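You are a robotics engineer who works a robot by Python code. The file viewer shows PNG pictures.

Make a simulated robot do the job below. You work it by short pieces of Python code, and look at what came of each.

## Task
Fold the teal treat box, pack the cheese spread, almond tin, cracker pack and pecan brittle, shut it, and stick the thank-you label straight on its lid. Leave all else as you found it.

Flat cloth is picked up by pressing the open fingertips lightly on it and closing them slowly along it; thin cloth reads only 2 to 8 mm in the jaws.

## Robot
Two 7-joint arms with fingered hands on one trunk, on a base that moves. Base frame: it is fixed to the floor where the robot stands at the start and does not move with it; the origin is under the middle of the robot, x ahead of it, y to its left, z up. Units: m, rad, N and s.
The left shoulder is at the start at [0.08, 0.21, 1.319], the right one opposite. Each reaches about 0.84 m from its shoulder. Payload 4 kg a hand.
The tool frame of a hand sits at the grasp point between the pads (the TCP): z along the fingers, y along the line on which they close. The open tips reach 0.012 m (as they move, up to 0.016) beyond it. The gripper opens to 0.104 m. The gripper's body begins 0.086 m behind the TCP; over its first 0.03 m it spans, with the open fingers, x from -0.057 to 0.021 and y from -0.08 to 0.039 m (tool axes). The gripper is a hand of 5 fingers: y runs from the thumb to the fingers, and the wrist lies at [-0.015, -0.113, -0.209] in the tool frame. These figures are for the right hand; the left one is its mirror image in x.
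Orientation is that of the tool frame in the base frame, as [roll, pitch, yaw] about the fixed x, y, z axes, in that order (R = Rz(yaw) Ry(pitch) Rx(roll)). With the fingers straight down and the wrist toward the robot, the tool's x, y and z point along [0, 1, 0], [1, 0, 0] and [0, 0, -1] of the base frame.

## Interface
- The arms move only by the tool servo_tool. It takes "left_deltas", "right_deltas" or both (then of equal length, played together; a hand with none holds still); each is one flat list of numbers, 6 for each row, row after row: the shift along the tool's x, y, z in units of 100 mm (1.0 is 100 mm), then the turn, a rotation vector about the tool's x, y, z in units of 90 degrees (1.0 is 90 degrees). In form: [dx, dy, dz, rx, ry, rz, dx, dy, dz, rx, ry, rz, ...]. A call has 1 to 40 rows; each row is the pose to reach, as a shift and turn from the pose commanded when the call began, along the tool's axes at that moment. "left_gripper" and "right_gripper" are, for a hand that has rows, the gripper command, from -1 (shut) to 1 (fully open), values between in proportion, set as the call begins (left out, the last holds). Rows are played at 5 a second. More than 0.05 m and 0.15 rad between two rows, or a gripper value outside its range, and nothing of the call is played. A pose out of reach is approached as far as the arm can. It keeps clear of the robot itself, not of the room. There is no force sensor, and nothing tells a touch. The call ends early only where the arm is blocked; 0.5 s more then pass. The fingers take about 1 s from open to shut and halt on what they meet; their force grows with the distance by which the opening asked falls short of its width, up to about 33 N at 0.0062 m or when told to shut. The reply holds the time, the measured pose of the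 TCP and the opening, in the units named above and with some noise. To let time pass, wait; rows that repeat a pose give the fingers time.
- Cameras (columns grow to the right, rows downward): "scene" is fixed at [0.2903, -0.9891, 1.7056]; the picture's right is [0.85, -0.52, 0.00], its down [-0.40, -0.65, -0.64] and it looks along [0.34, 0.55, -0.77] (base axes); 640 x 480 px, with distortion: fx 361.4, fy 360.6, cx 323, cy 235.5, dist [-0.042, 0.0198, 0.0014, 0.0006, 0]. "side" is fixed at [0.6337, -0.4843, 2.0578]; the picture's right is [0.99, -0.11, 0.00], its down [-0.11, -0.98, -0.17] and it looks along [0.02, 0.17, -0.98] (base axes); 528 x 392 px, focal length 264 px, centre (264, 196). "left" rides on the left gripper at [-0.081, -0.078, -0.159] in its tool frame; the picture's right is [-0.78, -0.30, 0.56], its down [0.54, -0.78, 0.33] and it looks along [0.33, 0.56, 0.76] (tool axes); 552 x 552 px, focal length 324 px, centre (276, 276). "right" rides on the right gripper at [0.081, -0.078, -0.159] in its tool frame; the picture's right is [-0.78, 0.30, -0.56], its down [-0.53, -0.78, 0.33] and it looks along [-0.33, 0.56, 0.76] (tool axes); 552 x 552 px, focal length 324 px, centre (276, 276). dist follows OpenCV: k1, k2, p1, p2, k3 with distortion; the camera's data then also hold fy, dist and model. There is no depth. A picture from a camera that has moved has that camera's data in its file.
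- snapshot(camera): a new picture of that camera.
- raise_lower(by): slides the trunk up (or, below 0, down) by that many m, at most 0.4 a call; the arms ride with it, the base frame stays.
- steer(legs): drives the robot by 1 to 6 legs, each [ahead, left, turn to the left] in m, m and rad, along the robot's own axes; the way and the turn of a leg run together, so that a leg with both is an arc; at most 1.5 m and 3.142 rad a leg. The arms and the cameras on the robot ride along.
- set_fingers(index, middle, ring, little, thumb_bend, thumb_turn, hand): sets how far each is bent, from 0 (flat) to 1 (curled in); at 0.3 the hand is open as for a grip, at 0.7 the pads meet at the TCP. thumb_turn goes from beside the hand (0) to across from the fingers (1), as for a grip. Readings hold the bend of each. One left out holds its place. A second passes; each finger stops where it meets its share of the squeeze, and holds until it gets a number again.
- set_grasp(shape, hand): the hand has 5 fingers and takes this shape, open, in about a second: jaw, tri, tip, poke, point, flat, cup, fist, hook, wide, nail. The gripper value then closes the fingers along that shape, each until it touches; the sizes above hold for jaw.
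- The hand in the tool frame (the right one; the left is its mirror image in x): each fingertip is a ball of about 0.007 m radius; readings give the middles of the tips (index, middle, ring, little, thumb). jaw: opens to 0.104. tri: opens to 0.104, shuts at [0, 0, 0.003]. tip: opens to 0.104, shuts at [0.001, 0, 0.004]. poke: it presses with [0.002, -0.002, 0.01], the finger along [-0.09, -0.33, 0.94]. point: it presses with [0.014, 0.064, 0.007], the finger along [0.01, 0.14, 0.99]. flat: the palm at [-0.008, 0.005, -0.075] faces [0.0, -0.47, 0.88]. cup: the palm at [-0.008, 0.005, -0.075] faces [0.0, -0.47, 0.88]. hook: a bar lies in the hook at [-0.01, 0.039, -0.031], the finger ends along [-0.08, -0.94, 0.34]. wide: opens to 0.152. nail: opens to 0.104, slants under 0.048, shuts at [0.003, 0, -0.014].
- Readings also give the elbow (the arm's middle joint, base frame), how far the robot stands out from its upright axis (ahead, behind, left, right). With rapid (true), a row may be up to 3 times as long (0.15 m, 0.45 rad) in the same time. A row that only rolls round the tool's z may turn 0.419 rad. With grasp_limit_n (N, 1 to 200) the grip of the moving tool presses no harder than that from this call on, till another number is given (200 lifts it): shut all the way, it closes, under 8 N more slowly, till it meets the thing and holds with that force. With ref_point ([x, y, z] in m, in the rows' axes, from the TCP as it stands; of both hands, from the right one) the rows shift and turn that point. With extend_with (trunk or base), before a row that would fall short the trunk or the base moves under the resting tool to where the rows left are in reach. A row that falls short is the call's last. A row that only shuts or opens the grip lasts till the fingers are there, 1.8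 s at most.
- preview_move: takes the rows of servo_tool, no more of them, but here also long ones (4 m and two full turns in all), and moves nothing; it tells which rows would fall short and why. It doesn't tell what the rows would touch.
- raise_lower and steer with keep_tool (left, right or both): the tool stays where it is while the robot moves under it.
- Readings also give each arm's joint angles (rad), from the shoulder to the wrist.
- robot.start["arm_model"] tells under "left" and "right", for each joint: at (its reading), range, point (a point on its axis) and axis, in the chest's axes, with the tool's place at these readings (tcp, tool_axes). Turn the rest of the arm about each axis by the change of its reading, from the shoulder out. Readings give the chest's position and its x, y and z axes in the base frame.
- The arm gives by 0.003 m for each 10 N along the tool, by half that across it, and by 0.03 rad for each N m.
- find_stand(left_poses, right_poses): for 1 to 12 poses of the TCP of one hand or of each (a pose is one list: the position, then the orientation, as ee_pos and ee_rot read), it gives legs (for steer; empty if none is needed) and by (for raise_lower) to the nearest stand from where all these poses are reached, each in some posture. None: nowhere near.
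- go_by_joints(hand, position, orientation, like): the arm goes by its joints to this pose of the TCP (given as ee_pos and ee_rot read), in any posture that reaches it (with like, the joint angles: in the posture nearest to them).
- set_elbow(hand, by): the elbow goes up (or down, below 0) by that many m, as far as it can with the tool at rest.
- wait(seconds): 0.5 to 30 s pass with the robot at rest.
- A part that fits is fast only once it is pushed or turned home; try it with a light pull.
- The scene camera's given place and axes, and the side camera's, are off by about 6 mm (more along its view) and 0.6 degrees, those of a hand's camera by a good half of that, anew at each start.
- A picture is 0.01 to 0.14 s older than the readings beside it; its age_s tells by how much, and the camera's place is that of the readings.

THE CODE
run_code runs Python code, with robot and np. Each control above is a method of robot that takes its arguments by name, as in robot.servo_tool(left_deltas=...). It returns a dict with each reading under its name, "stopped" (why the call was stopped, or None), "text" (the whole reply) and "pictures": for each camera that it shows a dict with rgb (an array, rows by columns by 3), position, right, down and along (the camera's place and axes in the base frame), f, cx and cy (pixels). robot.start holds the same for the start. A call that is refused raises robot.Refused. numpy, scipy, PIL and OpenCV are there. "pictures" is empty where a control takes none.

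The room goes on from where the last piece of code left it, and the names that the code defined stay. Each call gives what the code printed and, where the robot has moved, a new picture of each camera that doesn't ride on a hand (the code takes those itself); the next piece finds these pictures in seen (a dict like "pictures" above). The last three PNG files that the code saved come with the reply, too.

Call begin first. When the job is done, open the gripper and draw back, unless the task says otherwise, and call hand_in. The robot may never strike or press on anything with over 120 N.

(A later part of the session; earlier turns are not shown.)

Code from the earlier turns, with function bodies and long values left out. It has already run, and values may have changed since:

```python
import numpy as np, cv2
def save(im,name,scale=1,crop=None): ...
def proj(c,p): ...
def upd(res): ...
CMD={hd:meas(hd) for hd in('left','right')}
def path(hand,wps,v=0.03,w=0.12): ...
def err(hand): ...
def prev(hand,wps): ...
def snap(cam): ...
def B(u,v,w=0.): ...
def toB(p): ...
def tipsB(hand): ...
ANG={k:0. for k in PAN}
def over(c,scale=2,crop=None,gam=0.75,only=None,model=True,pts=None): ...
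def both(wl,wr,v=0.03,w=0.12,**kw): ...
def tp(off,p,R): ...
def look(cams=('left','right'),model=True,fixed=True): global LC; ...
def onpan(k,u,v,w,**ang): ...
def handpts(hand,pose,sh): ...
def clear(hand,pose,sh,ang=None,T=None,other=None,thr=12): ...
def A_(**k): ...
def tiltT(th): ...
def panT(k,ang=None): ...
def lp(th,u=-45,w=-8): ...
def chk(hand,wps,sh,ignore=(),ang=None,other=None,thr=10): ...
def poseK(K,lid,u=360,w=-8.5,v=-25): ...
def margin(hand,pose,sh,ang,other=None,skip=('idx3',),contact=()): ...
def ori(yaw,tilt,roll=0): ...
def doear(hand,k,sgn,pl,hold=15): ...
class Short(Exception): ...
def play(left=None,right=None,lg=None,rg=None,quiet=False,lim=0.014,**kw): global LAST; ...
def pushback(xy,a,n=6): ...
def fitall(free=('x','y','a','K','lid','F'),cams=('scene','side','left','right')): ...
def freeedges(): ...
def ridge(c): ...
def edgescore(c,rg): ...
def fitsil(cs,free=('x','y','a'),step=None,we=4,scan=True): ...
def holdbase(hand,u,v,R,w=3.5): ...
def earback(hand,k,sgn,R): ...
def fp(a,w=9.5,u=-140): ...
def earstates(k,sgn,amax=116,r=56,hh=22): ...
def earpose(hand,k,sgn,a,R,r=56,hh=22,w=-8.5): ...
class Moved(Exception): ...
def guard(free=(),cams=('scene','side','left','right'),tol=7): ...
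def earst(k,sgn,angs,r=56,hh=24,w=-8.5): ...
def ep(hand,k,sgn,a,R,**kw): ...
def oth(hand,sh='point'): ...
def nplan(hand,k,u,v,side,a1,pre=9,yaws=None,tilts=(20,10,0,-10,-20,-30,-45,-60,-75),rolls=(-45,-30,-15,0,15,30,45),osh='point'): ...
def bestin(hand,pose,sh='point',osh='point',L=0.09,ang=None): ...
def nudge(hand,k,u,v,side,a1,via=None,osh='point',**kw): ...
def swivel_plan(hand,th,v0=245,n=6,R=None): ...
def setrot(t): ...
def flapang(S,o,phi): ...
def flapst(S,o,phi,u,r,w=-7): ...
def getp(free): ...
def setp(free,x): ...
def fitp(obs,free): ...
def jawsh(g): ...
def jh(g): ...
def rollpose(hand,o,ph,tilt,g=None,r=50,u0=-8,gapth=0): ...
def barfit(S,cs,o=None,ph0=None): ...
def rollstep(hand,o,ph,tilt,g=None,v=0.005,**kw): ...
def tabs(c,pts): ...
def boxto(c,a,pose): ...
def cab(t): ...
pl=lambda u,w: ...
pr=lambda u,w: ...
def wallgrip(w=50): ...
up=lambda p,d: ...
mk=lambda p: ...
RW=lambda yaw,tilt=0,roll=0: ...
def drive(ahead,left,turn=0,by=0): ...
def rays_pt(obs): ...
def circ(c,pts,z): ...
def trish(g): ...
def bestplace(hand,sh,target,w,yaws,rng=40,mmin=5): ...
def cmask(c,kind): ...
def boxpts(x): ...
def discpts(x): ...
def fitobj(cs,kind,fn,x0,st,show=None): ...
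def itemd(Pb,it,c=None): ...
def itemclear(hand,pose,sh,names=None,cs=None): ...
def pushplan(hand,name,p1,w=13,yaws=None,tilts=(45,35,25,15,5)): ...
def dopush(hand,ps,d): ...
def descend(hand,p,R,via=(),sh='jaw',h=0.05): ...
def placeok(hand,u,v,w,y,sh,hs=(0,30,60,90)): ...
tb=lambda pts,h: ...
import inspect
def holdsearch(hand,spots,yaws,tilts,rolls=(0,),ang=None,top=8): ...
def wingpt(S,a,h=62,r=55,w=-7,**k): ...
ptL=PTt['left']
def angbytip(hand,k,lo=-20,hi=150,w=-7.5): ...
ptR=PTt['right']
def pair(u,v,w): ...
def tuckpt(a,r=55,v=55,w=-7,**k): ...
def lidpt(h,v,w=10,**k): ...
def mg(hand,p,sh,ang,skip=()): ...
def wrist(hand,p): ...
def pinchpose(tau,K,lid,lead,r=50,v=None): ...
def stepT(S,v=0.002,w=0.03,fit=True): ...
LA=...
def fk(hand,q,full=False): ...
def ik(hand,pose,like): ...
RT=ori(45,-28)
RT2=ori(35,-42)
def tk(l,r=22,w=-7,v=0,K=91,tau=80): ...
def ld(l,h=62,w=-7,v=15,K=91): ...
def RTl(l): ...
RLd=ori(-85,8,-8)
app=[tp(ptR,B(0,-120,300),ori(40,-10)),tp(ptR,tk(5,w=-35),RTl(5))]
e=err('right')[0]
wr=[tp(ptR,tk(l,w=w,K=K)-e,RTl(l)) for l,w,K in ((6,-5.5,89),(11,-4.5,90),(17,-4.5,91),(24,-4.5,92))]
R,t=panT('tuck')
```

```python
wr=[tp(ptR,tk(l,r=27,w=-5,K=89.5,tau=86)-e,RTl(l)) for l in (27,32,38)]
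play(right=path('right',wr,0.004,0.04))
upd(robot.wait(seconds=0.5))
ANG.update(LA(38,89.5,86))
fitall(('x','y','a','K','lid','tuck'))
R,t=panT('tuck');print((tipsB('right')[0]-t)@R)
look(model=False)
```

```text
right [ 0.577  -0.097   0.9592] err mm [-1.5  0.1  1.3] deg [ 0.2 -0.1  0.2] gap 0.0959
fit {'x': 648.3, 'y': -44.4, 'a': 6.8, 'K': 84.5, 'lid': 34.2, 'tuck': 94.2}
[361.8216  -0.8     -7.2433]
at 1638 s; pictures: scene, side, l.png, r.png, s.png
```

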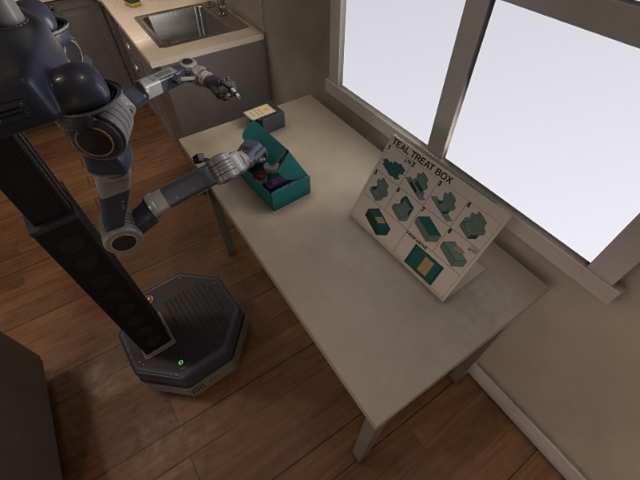

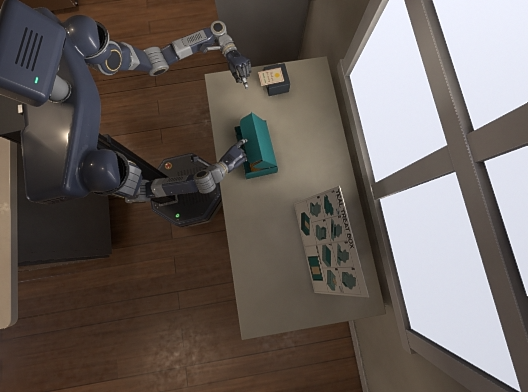

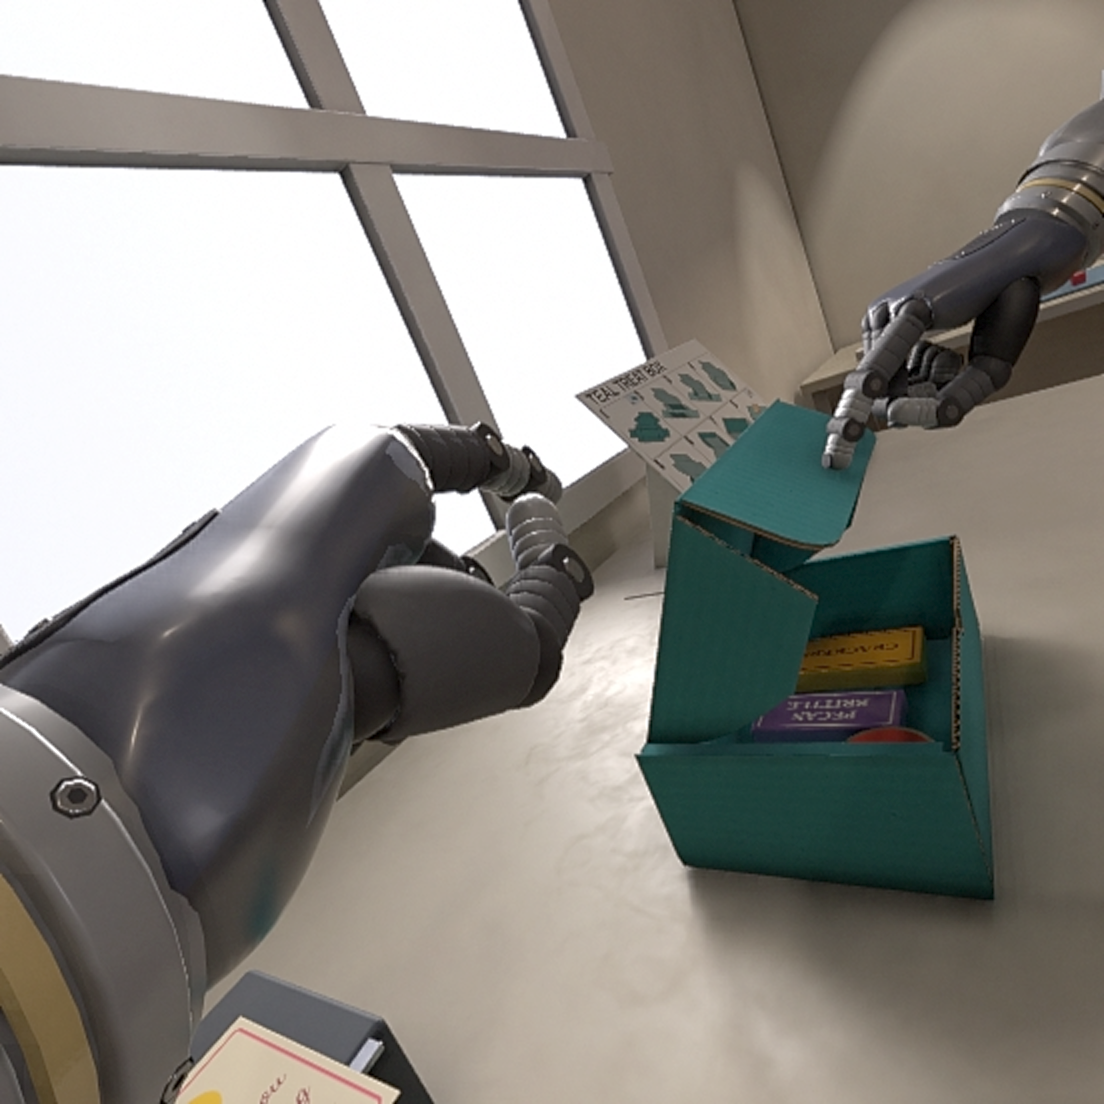

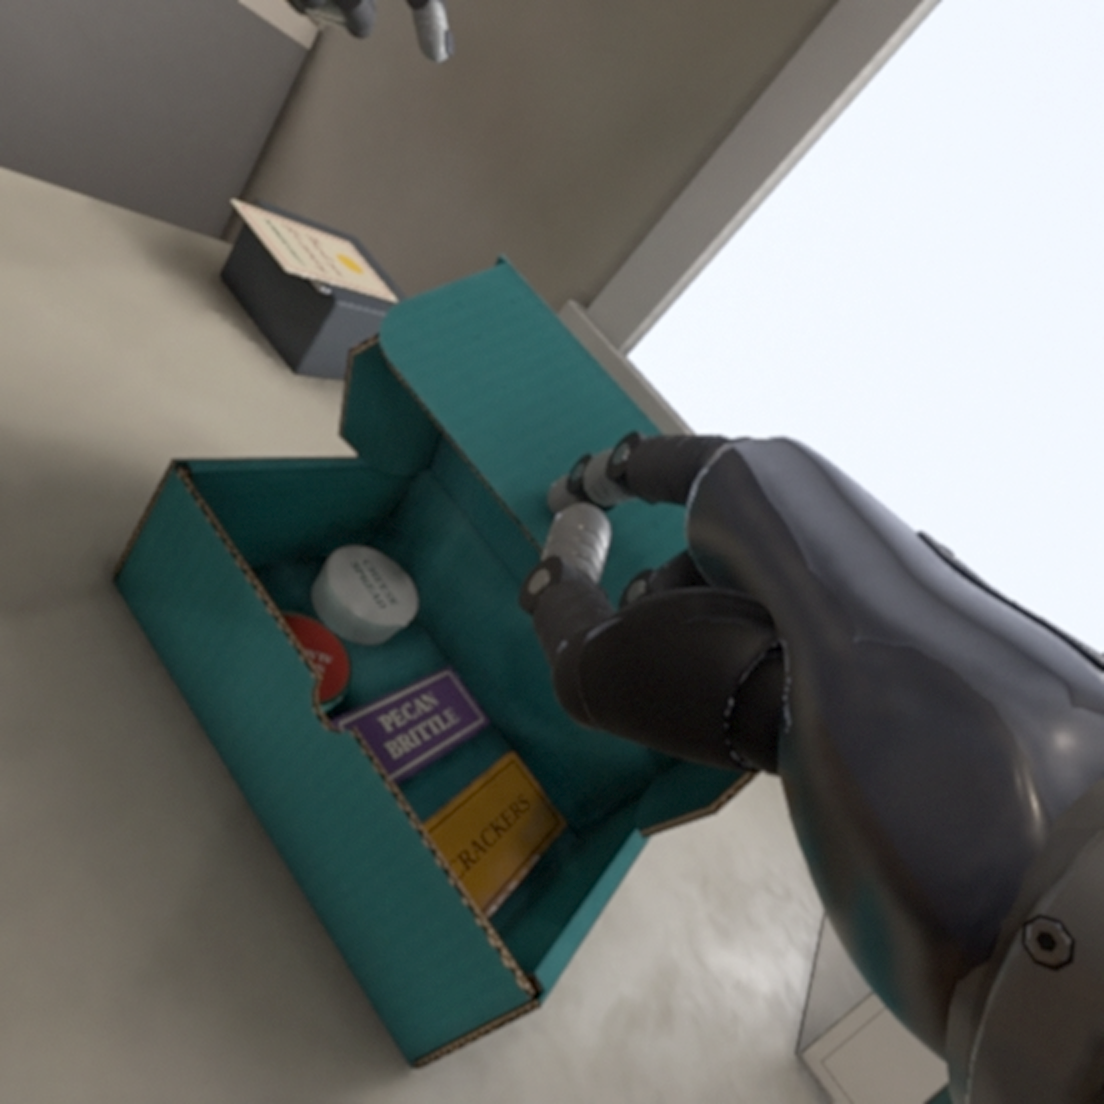

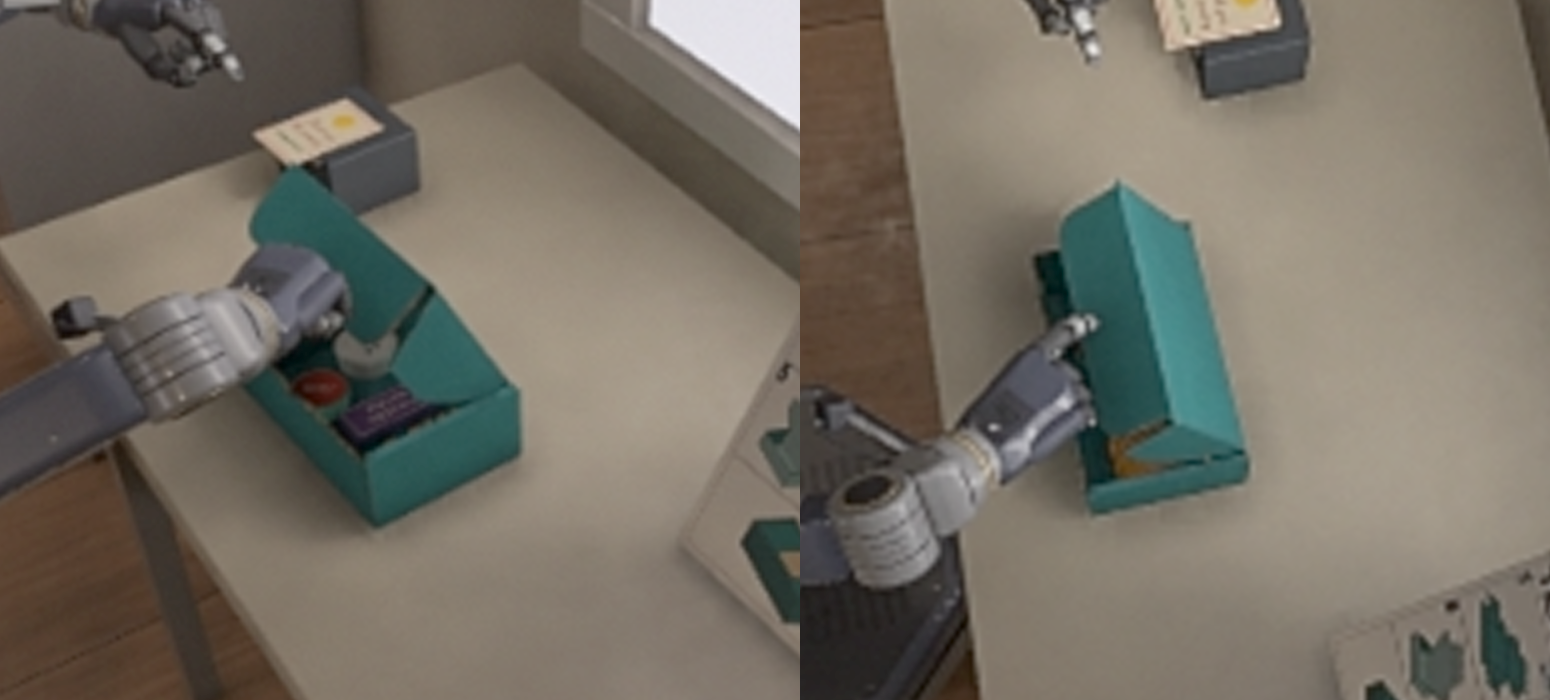

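```python
ANG.update(K=88,lid=31)
fitall(('x','y','a','K','lid','tuck','WL','WR'))
ims=[]
for k,P in (('left',B(55,112,80)),('right',B(55,112,80)),('right',B(50,-112,80)),('scene',B(55,-112,80))):
    c=snap(k);q=proj(c,P)[0];s=6 if k!='scene' else 12;W=600//s
    cr=(int(q[0]-W/2),int(q[1]-W/2),int(q[0]-W/2)+W,int(q[1]-W/2)+W)
    ims.append(np.vstack([over(c,s,cr,gam=0.55,model=False),over(c,s,cr,gam=0.55)]))
save(np.hstack(ims),'z.png')
print(err('right'))
```

```text
fit {'x': 650.3, 'y': -44.9, 'a': 6.2, 'K': 88.9, 'lid': 29.0, 'tuck': 97.1, 'WL': 90.3, 'WR': 105.2}
(array([-0.0012, -0.0001,  0.0013]), array([ 0.1756, -0.1093,  0.3161]))
at 1638 s; pictures: none, as the robot has not moved
```

View z.png

```text
The path z.png is not an absolute path, it should start with `/`. Maybe you meant /z.png?
```

```python
import os;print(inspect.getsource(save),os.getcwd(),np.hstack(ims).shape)
save(np.vstack([np.hstack([i[:600] for i in ims[:2]]),np.hstack([i[:600] for i in ims[2:]])]),'z1.png')
save(np.vstack([np.hstack([i[600:] for i in ims[:2]]),np.hstack([i[600:] for i in ims[2:]])]),'z2.png')
```

```text
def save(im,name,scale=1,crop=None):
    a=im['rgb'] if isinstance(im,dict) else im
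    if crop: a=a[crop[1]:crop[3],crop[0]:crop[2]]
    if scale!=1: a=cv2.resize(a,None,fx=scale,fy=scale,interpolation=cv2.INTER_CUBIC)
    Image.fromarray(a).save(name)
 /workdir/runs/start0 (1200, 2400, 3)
at 1638 s; pictures: z1.png, z2.png
```

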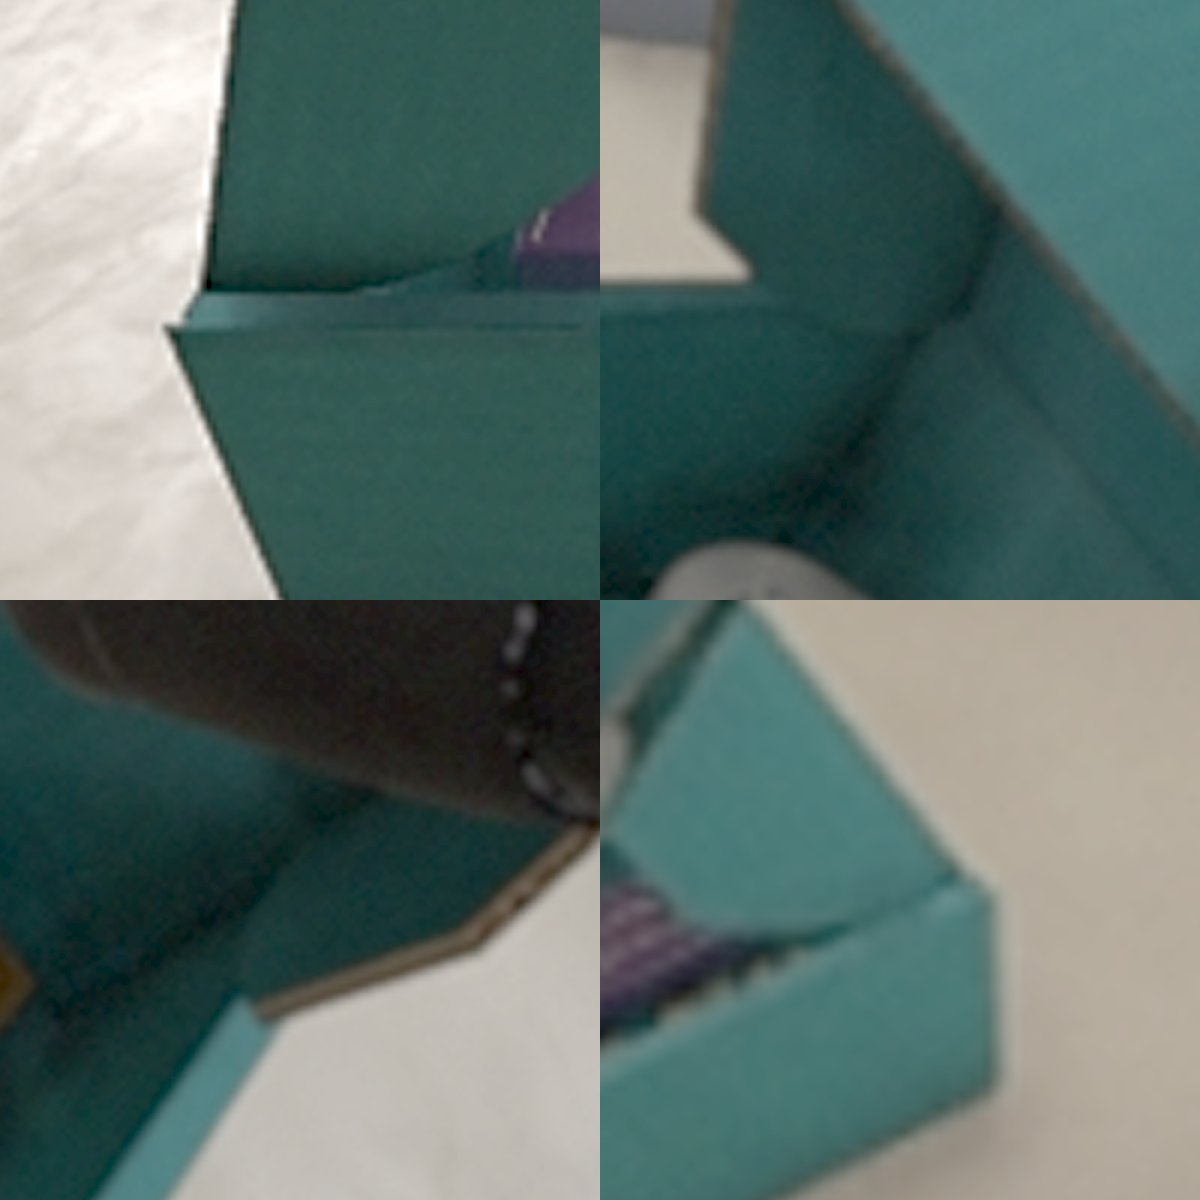

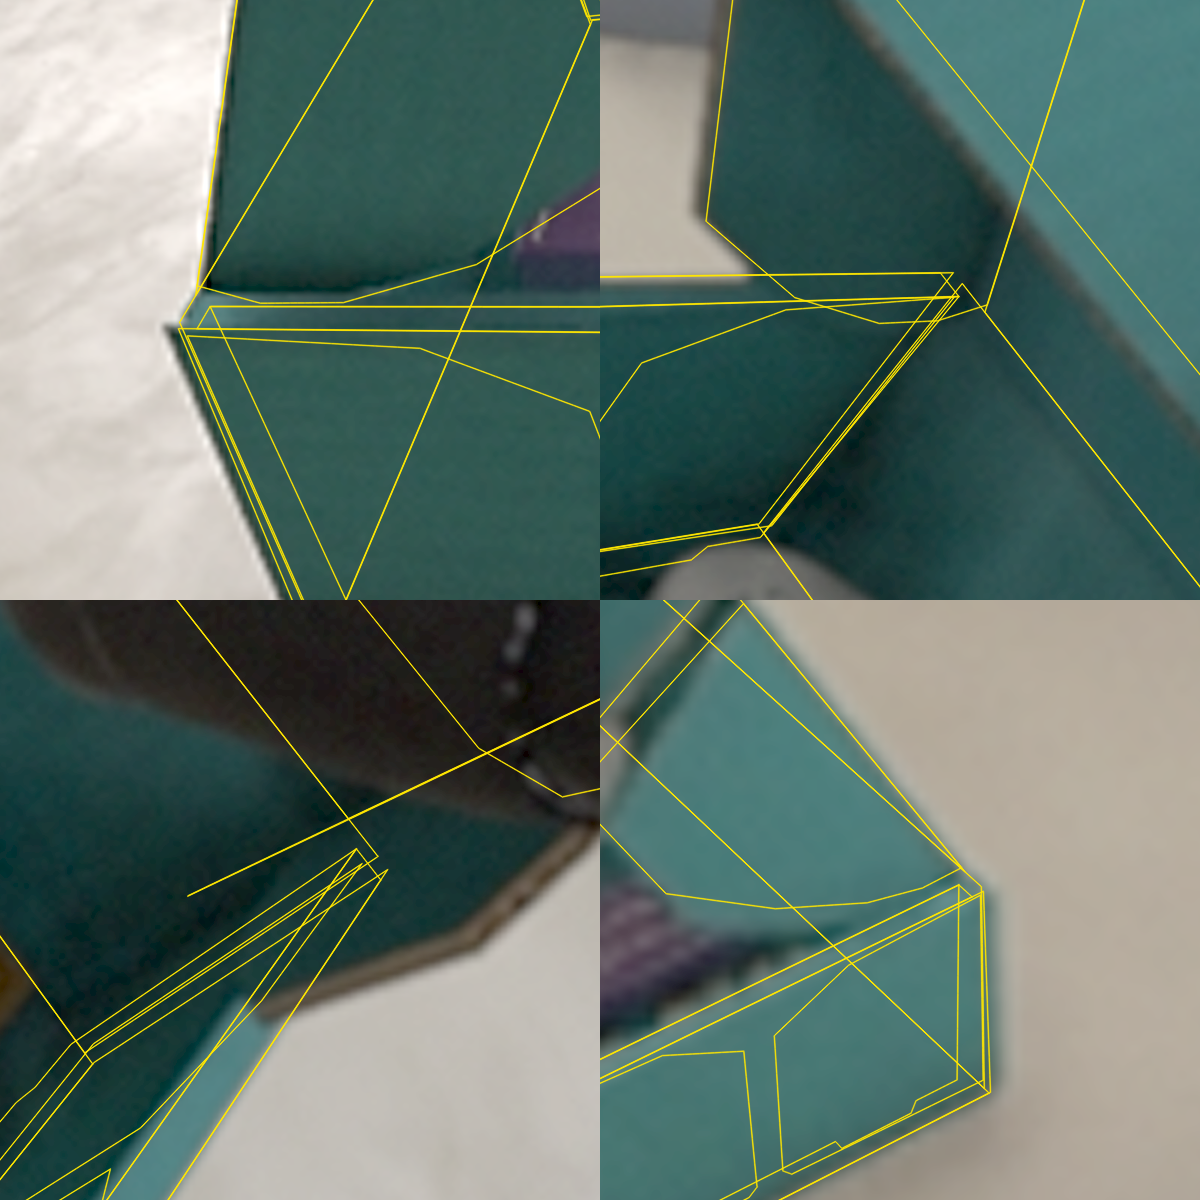

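```python
setp(('x','y','a'),[650.5,-44.8,6.6]);ANG.update(WL=91,WR=92,K=88.5,lid=29.5,tuck=96)
print(angbytip('right','tuck'))
orr=handpts('right',CMD['right'],'point')
for h in (62,80,105):
  for v in (10,50):
    res=[]
    for y in (-105,-90,-75,-60):
      for t in (20,10,0,-10,-25):
        for r in (0,-10,-20,-30):
            p=tp(ptL,ld(28,h=h,v=v,K=88.5),ori(y,t,r));res.append((round(float(margin('left',p,'point',ANG,orr,('idx3',),('lid',))),1),y,t,r))
    print(h,v,sorted(res,reverse=True)[:4])
```

```text
97.17812452660671
62 10 [(9.8, -90, 20, 0), (6.2, -90, 10, 0), (2.1, -90, 0, 0), (1.6, -75, 20, -10)]
62 50 [(9.8, -90, 20, 0), (7.6, -75, 20, -10), (6.2, -90, 10, 0), (4.6, -60, 20, -20)]
80 10 [(9.8, -90, 20, 0), (7.6, -75, 20, -10), (6.2, -90, 10, 0), (4.6, -60, 20, -20)]
80 50 [(11.6, -105, 20, 0), (9.8, -90, 20, 0), (7.6, -75, 20, -10), (6.2, -90, 10, 0)]
105 10 [(12.9, -105, 10, 0), (11.6, -105, 20, 0), (9.4, -90, 20, 0), (8.4, -90, 10, -10)]
105 50 [(14.0, -105, 0, 0), (12.9, -105, 10, 0), (12.1, -90, 10, -10), (11.6, -105, 20, 0)]
at 1638 s; pictures: none, as the robot has not moved
```

```python
RLd=ori(-92,20,-2)
lam0=ANG['K']-90+ANG['lid']
wl=[tp(ptL,B(70,150,260),ori(-80,-10,-8)),tp(ptL,ld(lam0,h=72,w=-55,v=20,K=88.5),RLd),tp(ptL,ld(lam0,h=66,w=-12,v=10,K=88.5),RLd)]
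chk('left',wl,'point',other=oth('left'),thr=20)
r_=prev('left',wl+[tp(ptL,ld(62,h=62,v=10),ori(-88,10,-2))])
assert 'every row' in r_['text']
play(left=path('left',wl[:2],0.02,0.1));play(left=path('left',wl[2:],0.006,0.1))
eL=err('left')[0];eR=err('right')[0]*0.5
def RLl(l): return ori(np.interp(l,[28,62],[-92,-86]),np.interp(l,[28,62],[20,8]),-2)
def RRl(l): return ori(35,np.interp(l,[28,62],[-26,-42]))
def step2(S,v=0.003,fit=('x','y','a','K','lid','tuck')):
    WL_=[tp(ptL,ld(l,h=h,w=wl_,v=10,K=K)-eL,RLl(l)) for l,K,tau,r,h,wl_ in S]
    WR_=[tp(ptR,tk(l,r=r,w=-6.5,K=K,tau=tau)-eR,RRl(l)) for l,K,tau,r,h,wl_ in S]
    both(WL_,WR_,v,0.04);upd(robot.wait(seconds=0.5))
    ANG.update(LA(*S[-1][:3]))
    if fit: fitall(fit)
    R,t=panT('tuck');R2,t2=panT('lid');print('tuck tip',np.round((tipsB('right')[0]-t)@R,1),'lid tip',np.round((tipsB('left')[0]-t2)@R2,1),'lam',round(ANG['K']-90+ANG['lid'],1),'edge',np.round(toB(onpan('tuck',374,0,0)),1))
step2([(lam0,88.5,97,56,66,-6.5),(33,89,97,54,65,-5.5),(39,90,97,53,64,-5.5),(45,90,97,52,63,-5.5)])
look()
```

```text
chk left {'REACH': 0.605, 'idx3/lid': 5, 'idx2/lid': 11, 'th2/lid': 18, 'th3/lid': 19}
every row is in reach
left fingertips at the last pose, as now bent (base frame): [[0.673, -0.03, 0.917], [0.69, 0.032, 0.984], [0.705, 0.035, 0.99], [0.717, 0.037, 0.994], [0.666, -0.005, 0.949]]
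left [0.7528 0.0452 0.9913] err mm [ 0.8 -0.7  1.1] deg [-0.3 -0.2  0.1] gap 0.0
left [0.718  0.0341 0.9675] err mm [-0.2  2.2  2.8] deg [-0.3 -0.2  0.1] gap 0.0
left [0.6913 0.0305 0.943 ] err mm [-1.1  1.   2.5] deg [-0.5 -0.4  0.3] gap 0.0959
right [ 0.5543 -0.0973  0.9121] err mm [-0.6 -0.4  0.2] deg [-0.  -0.4  0.3] gap 0.0959
fit {'x': 648.1, 'y': -46.0, 'a': 6.6, 'K': 90.9, 'lid': 44.0, 'tuck': 100.6}
tuck tip [356.    0.6  -7.3] lid tip [218.5  10.3  -8.4] lam 44.8 edge [-69.5  -0.  129.2]
at 1650 s; pictures: scene, side, l.png, r.png, s.png
```

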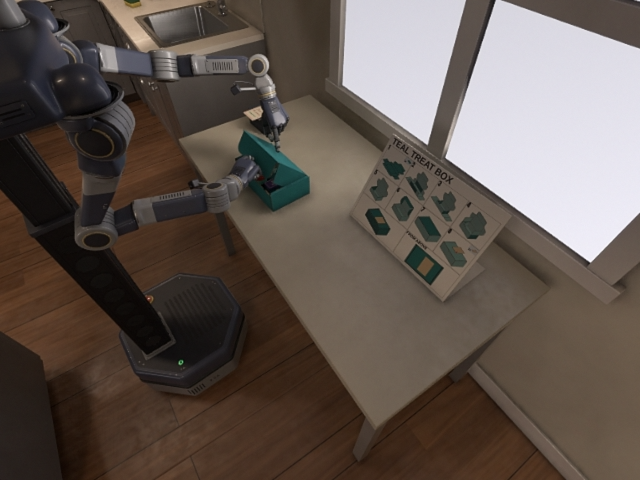

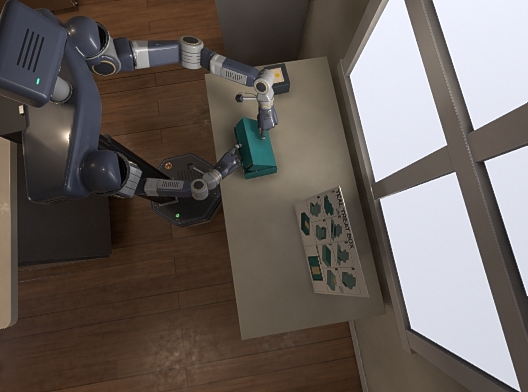

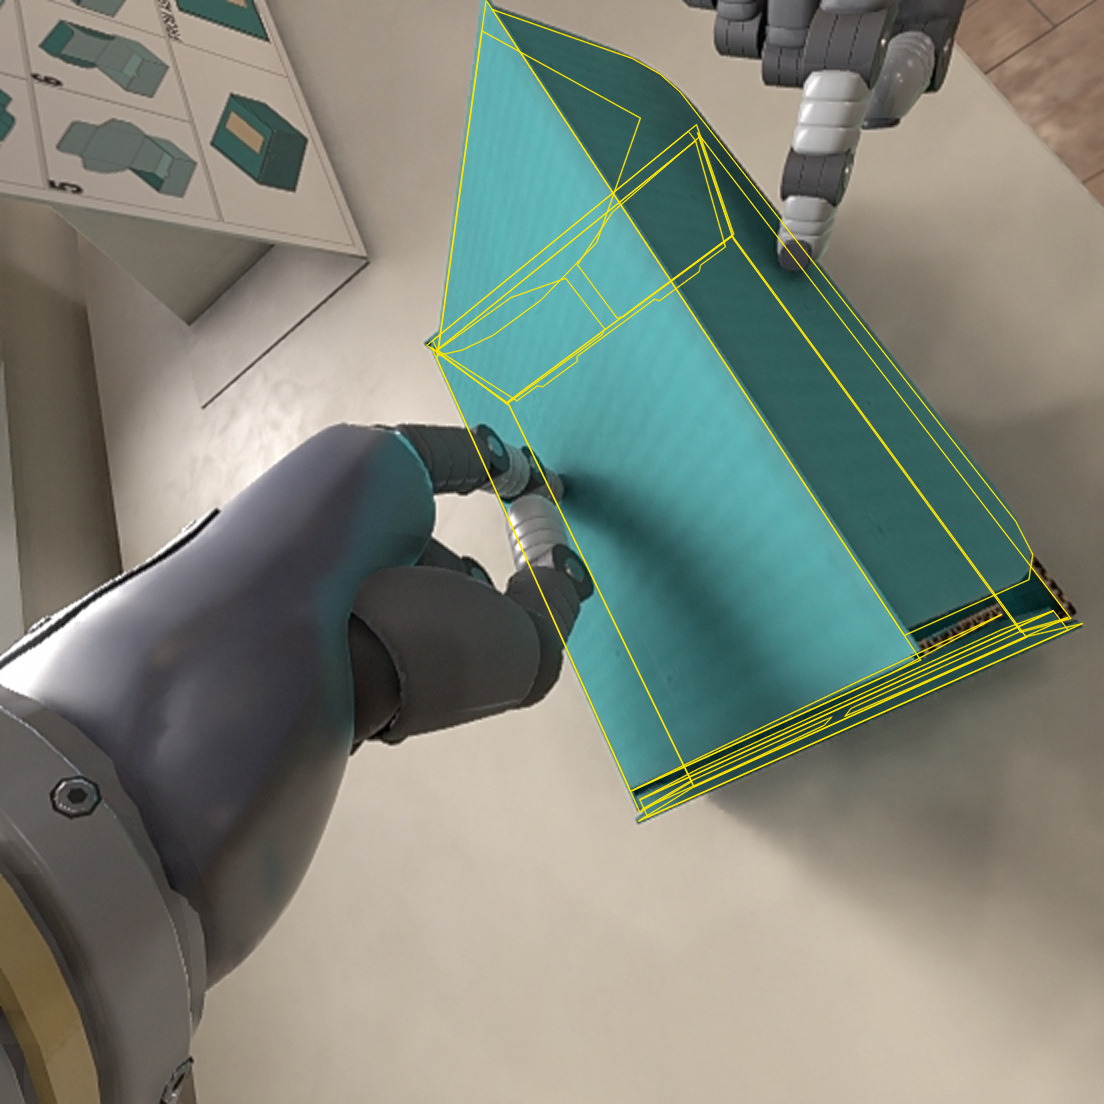

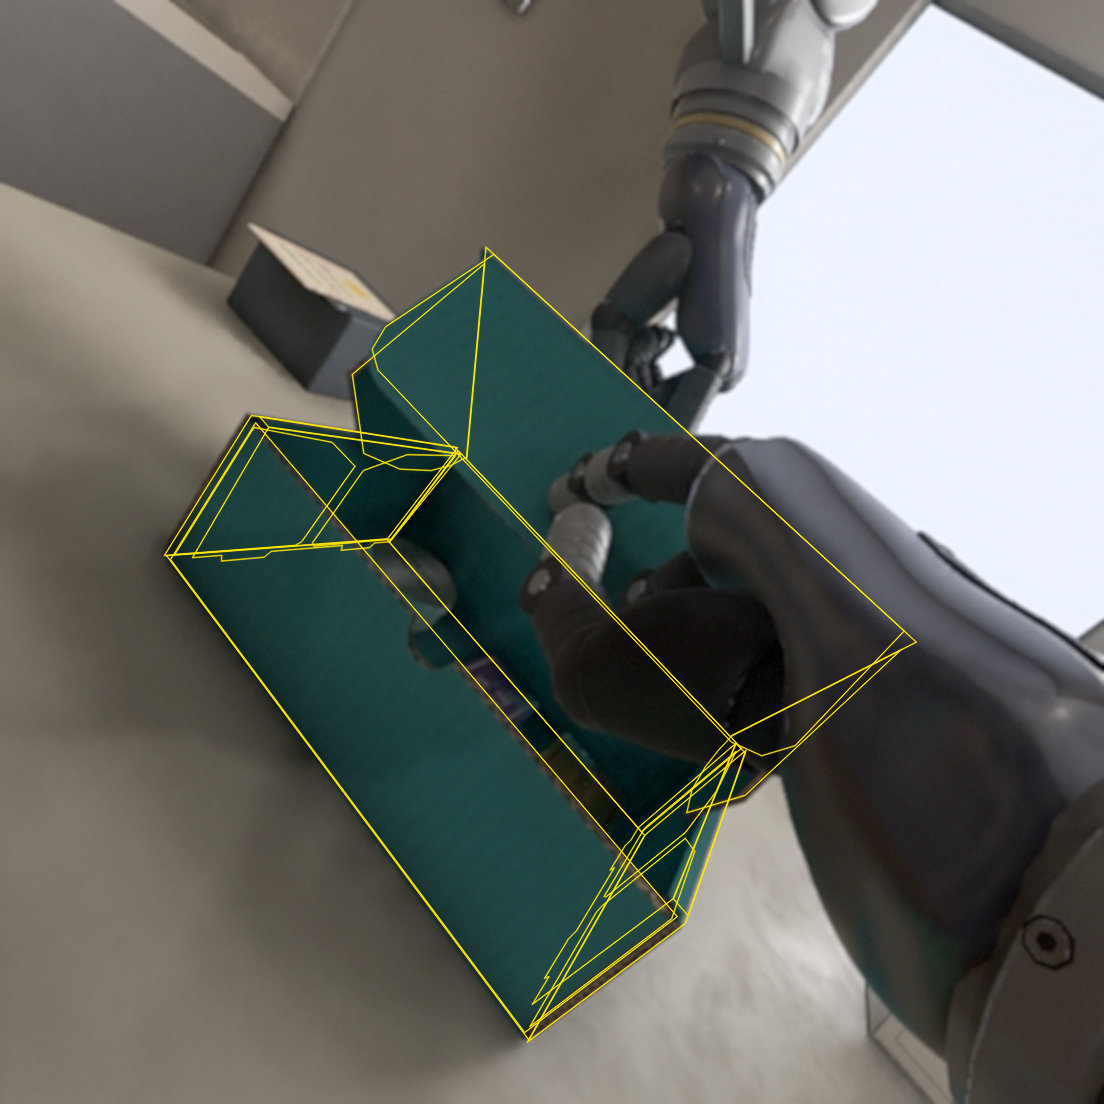

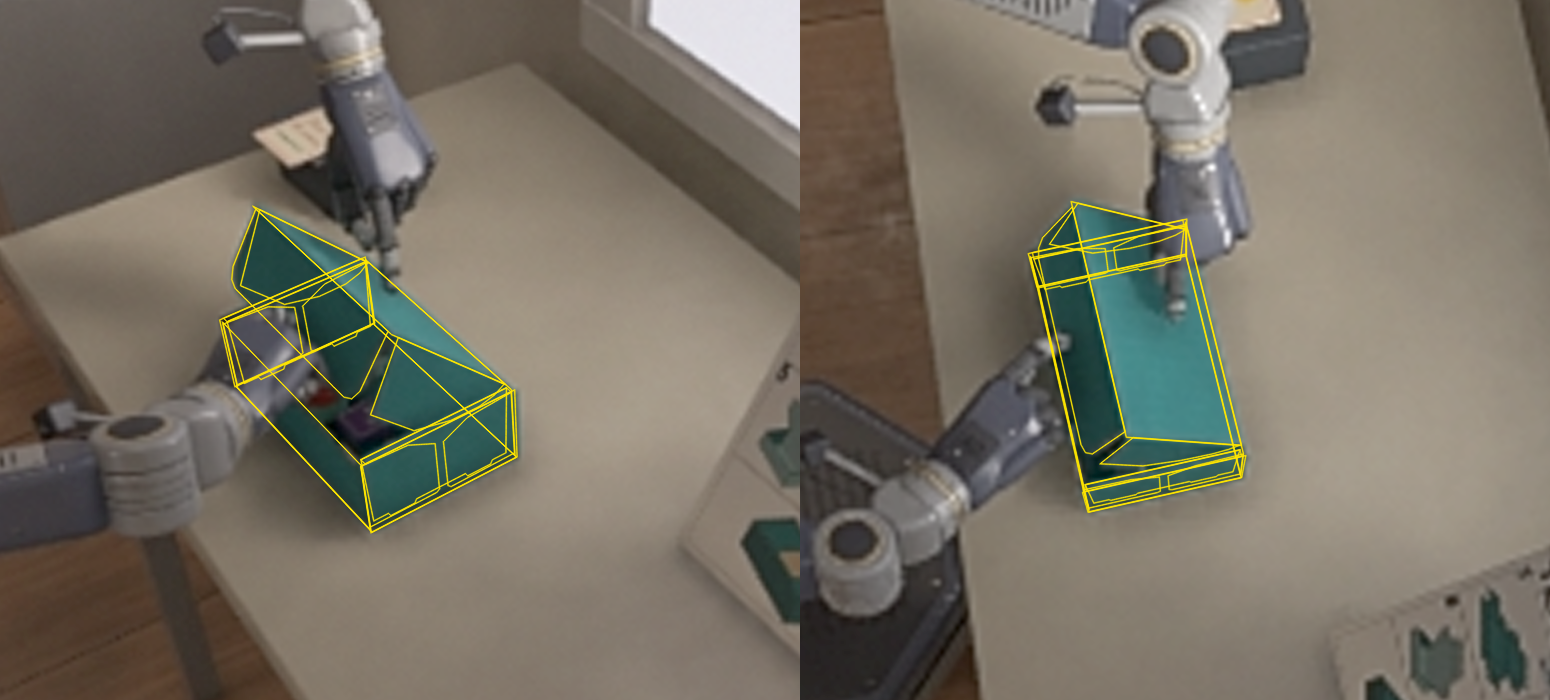

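```python
setp(('x','y','a'),[648.8,-45.6,6.6])
step2([(50,90.5,101,50,63,-5.5),(55,90.5,104,49,62,-5.5),(59.5,90.5,106,48,62,-5.5)],fit=('x','y','a','K','lid','tuck','F'))
print('F top inner',toB(onpan('F',-153.5,0,3)))
look()
```

```text
left [0.6771 0.0302 0.926 ] err mm [0.4 1.5 3.1] deg [-0.3 -0.1  0.2] gap 0.0
right [ 0.5512 -0.0967  0.8679] err mm [-0.3 -1.5 -0. ] deg [-0.1 -0.2  0.3] gap 0.0959
fit {'x': 648.8, 'y': -44.7, 'a': 6.4, 'K': 90.7, 'lid': 61.1, 'tuck': 109.0, 'F': 90.4}
tuck tip [349.2  -2.3  -9.6] lid tip [217.1   8.1  -9.5] lam 61.9 edge [-67.7  -0.   82. ]
F top inner [-73.5121  -0.      78.4859]
at 1654 s; pictures: scene, side, l.png, r.png, s.png
```

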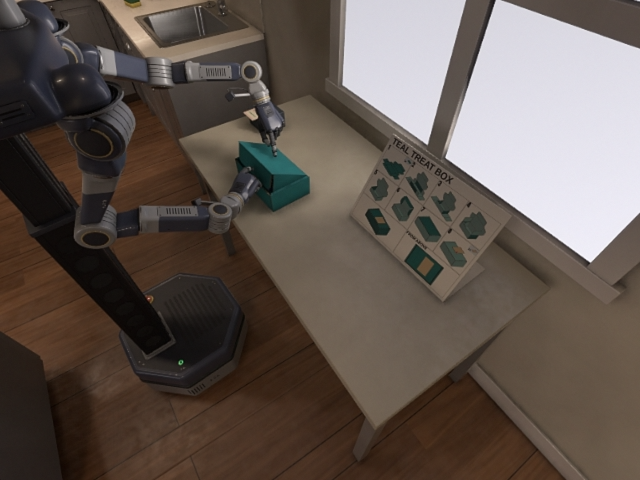

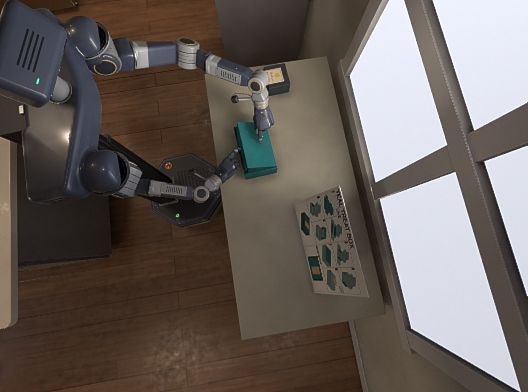

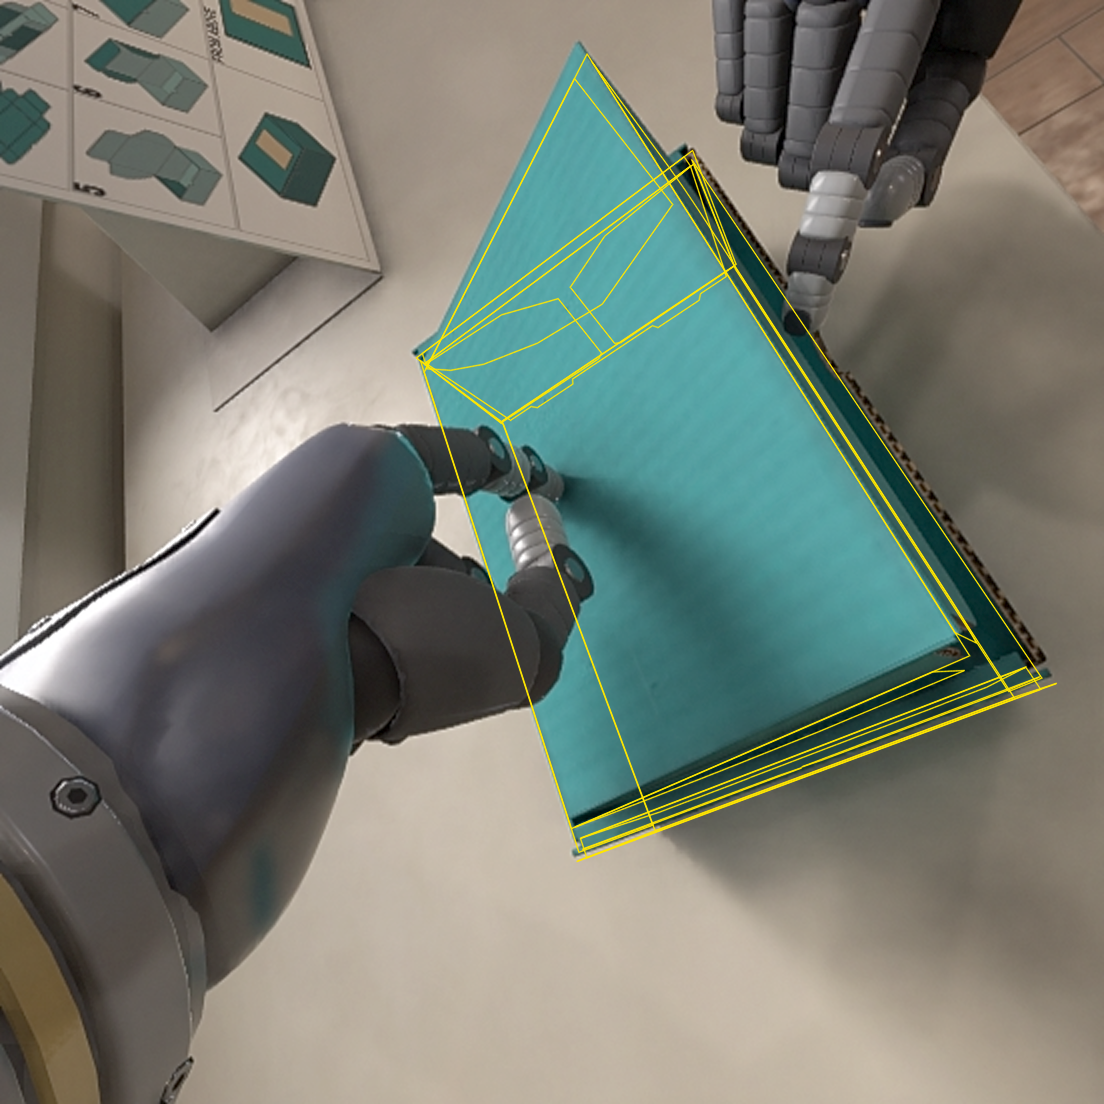

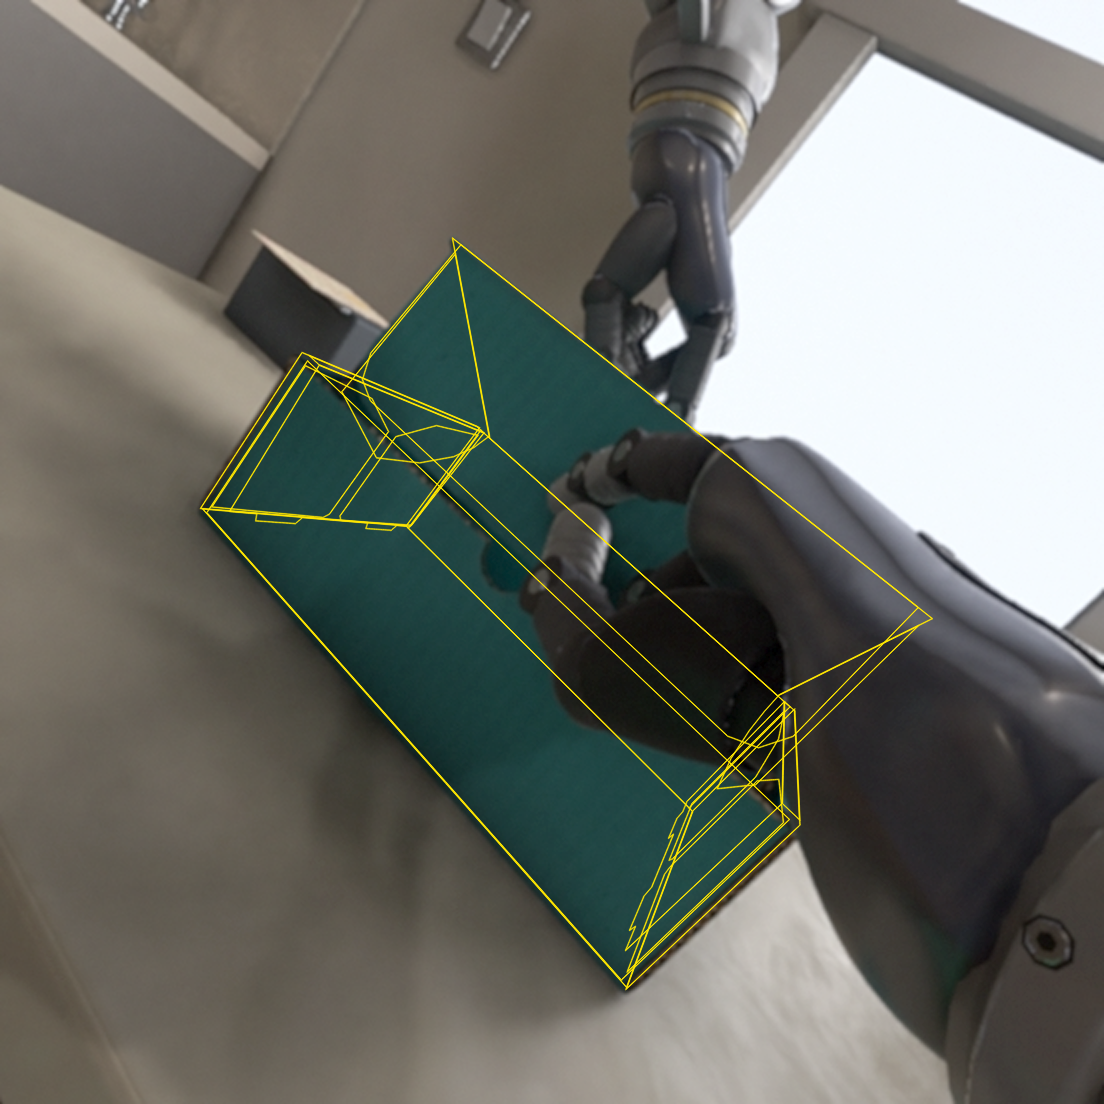

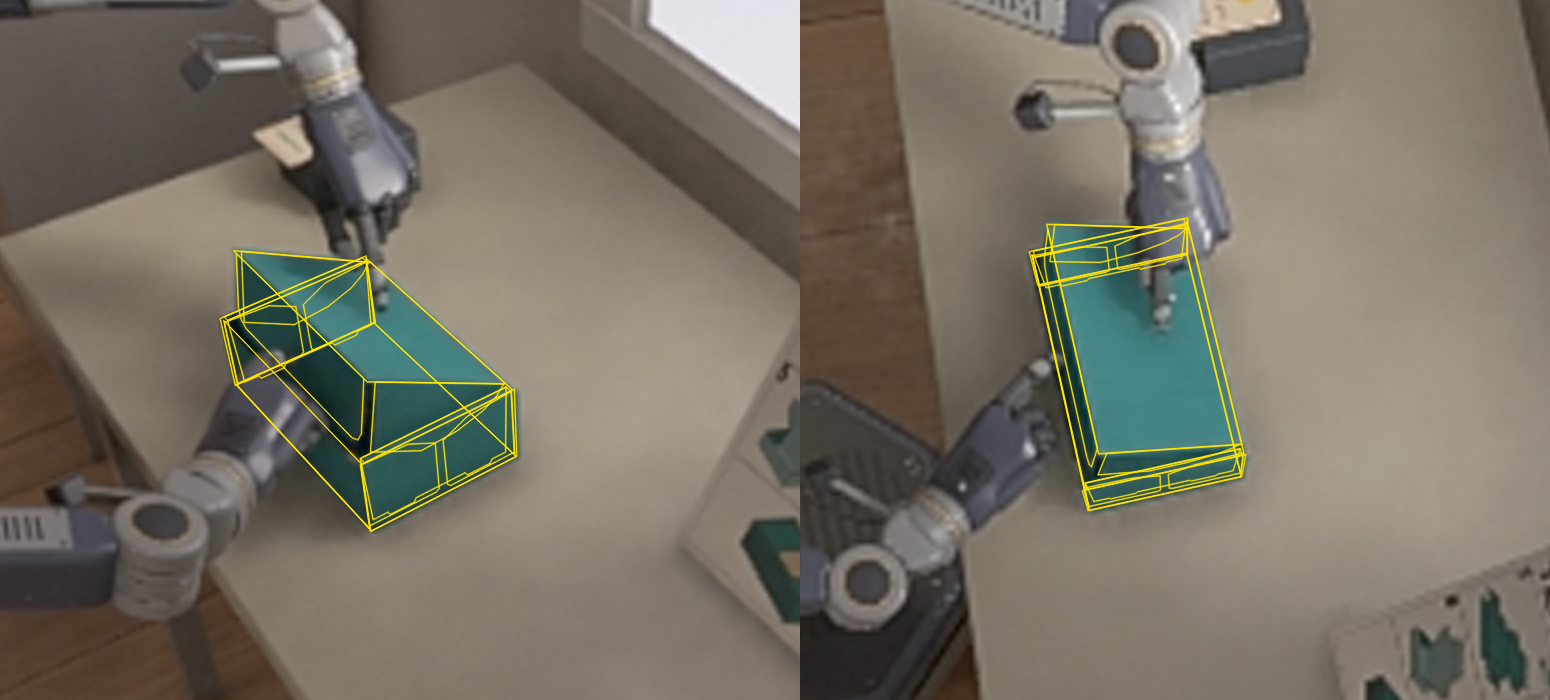

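```python
setp(('x','y','a'),[648.8,-45.2,6.5])
step2([(62,90.5,106.5,45,62,-5.5),(65,90.5,106,41,62,-5.5),(68,90.5,104,37,62,-5.5)],v=0.002,fit=('K','lid','tuck','F'))
look(model=False)
```

```text
left [0.6719 0.0294 0.918 ] err mm [0.5 0.7 3.8] deg [-0.9 -0.3  0.4] gap 0.0
right [ 0.5472 -0.0965  0.8574] err mm [-1.8 -2.1  1.3] deg [0.  0.1 0.3] gap 0.0004
fit {'K': 91.6, 'lid': 65.8, 'tuck': 104.5, 'F': 90.1}
tuck tip [343.7  -1.2  -6.8] lid tip [215.5   8.4  -8.5] lam 67.4 edge [-73.9   0.   68.8]
at 1656 s; pictures: scene, side, l.png, r.png, s.png
```

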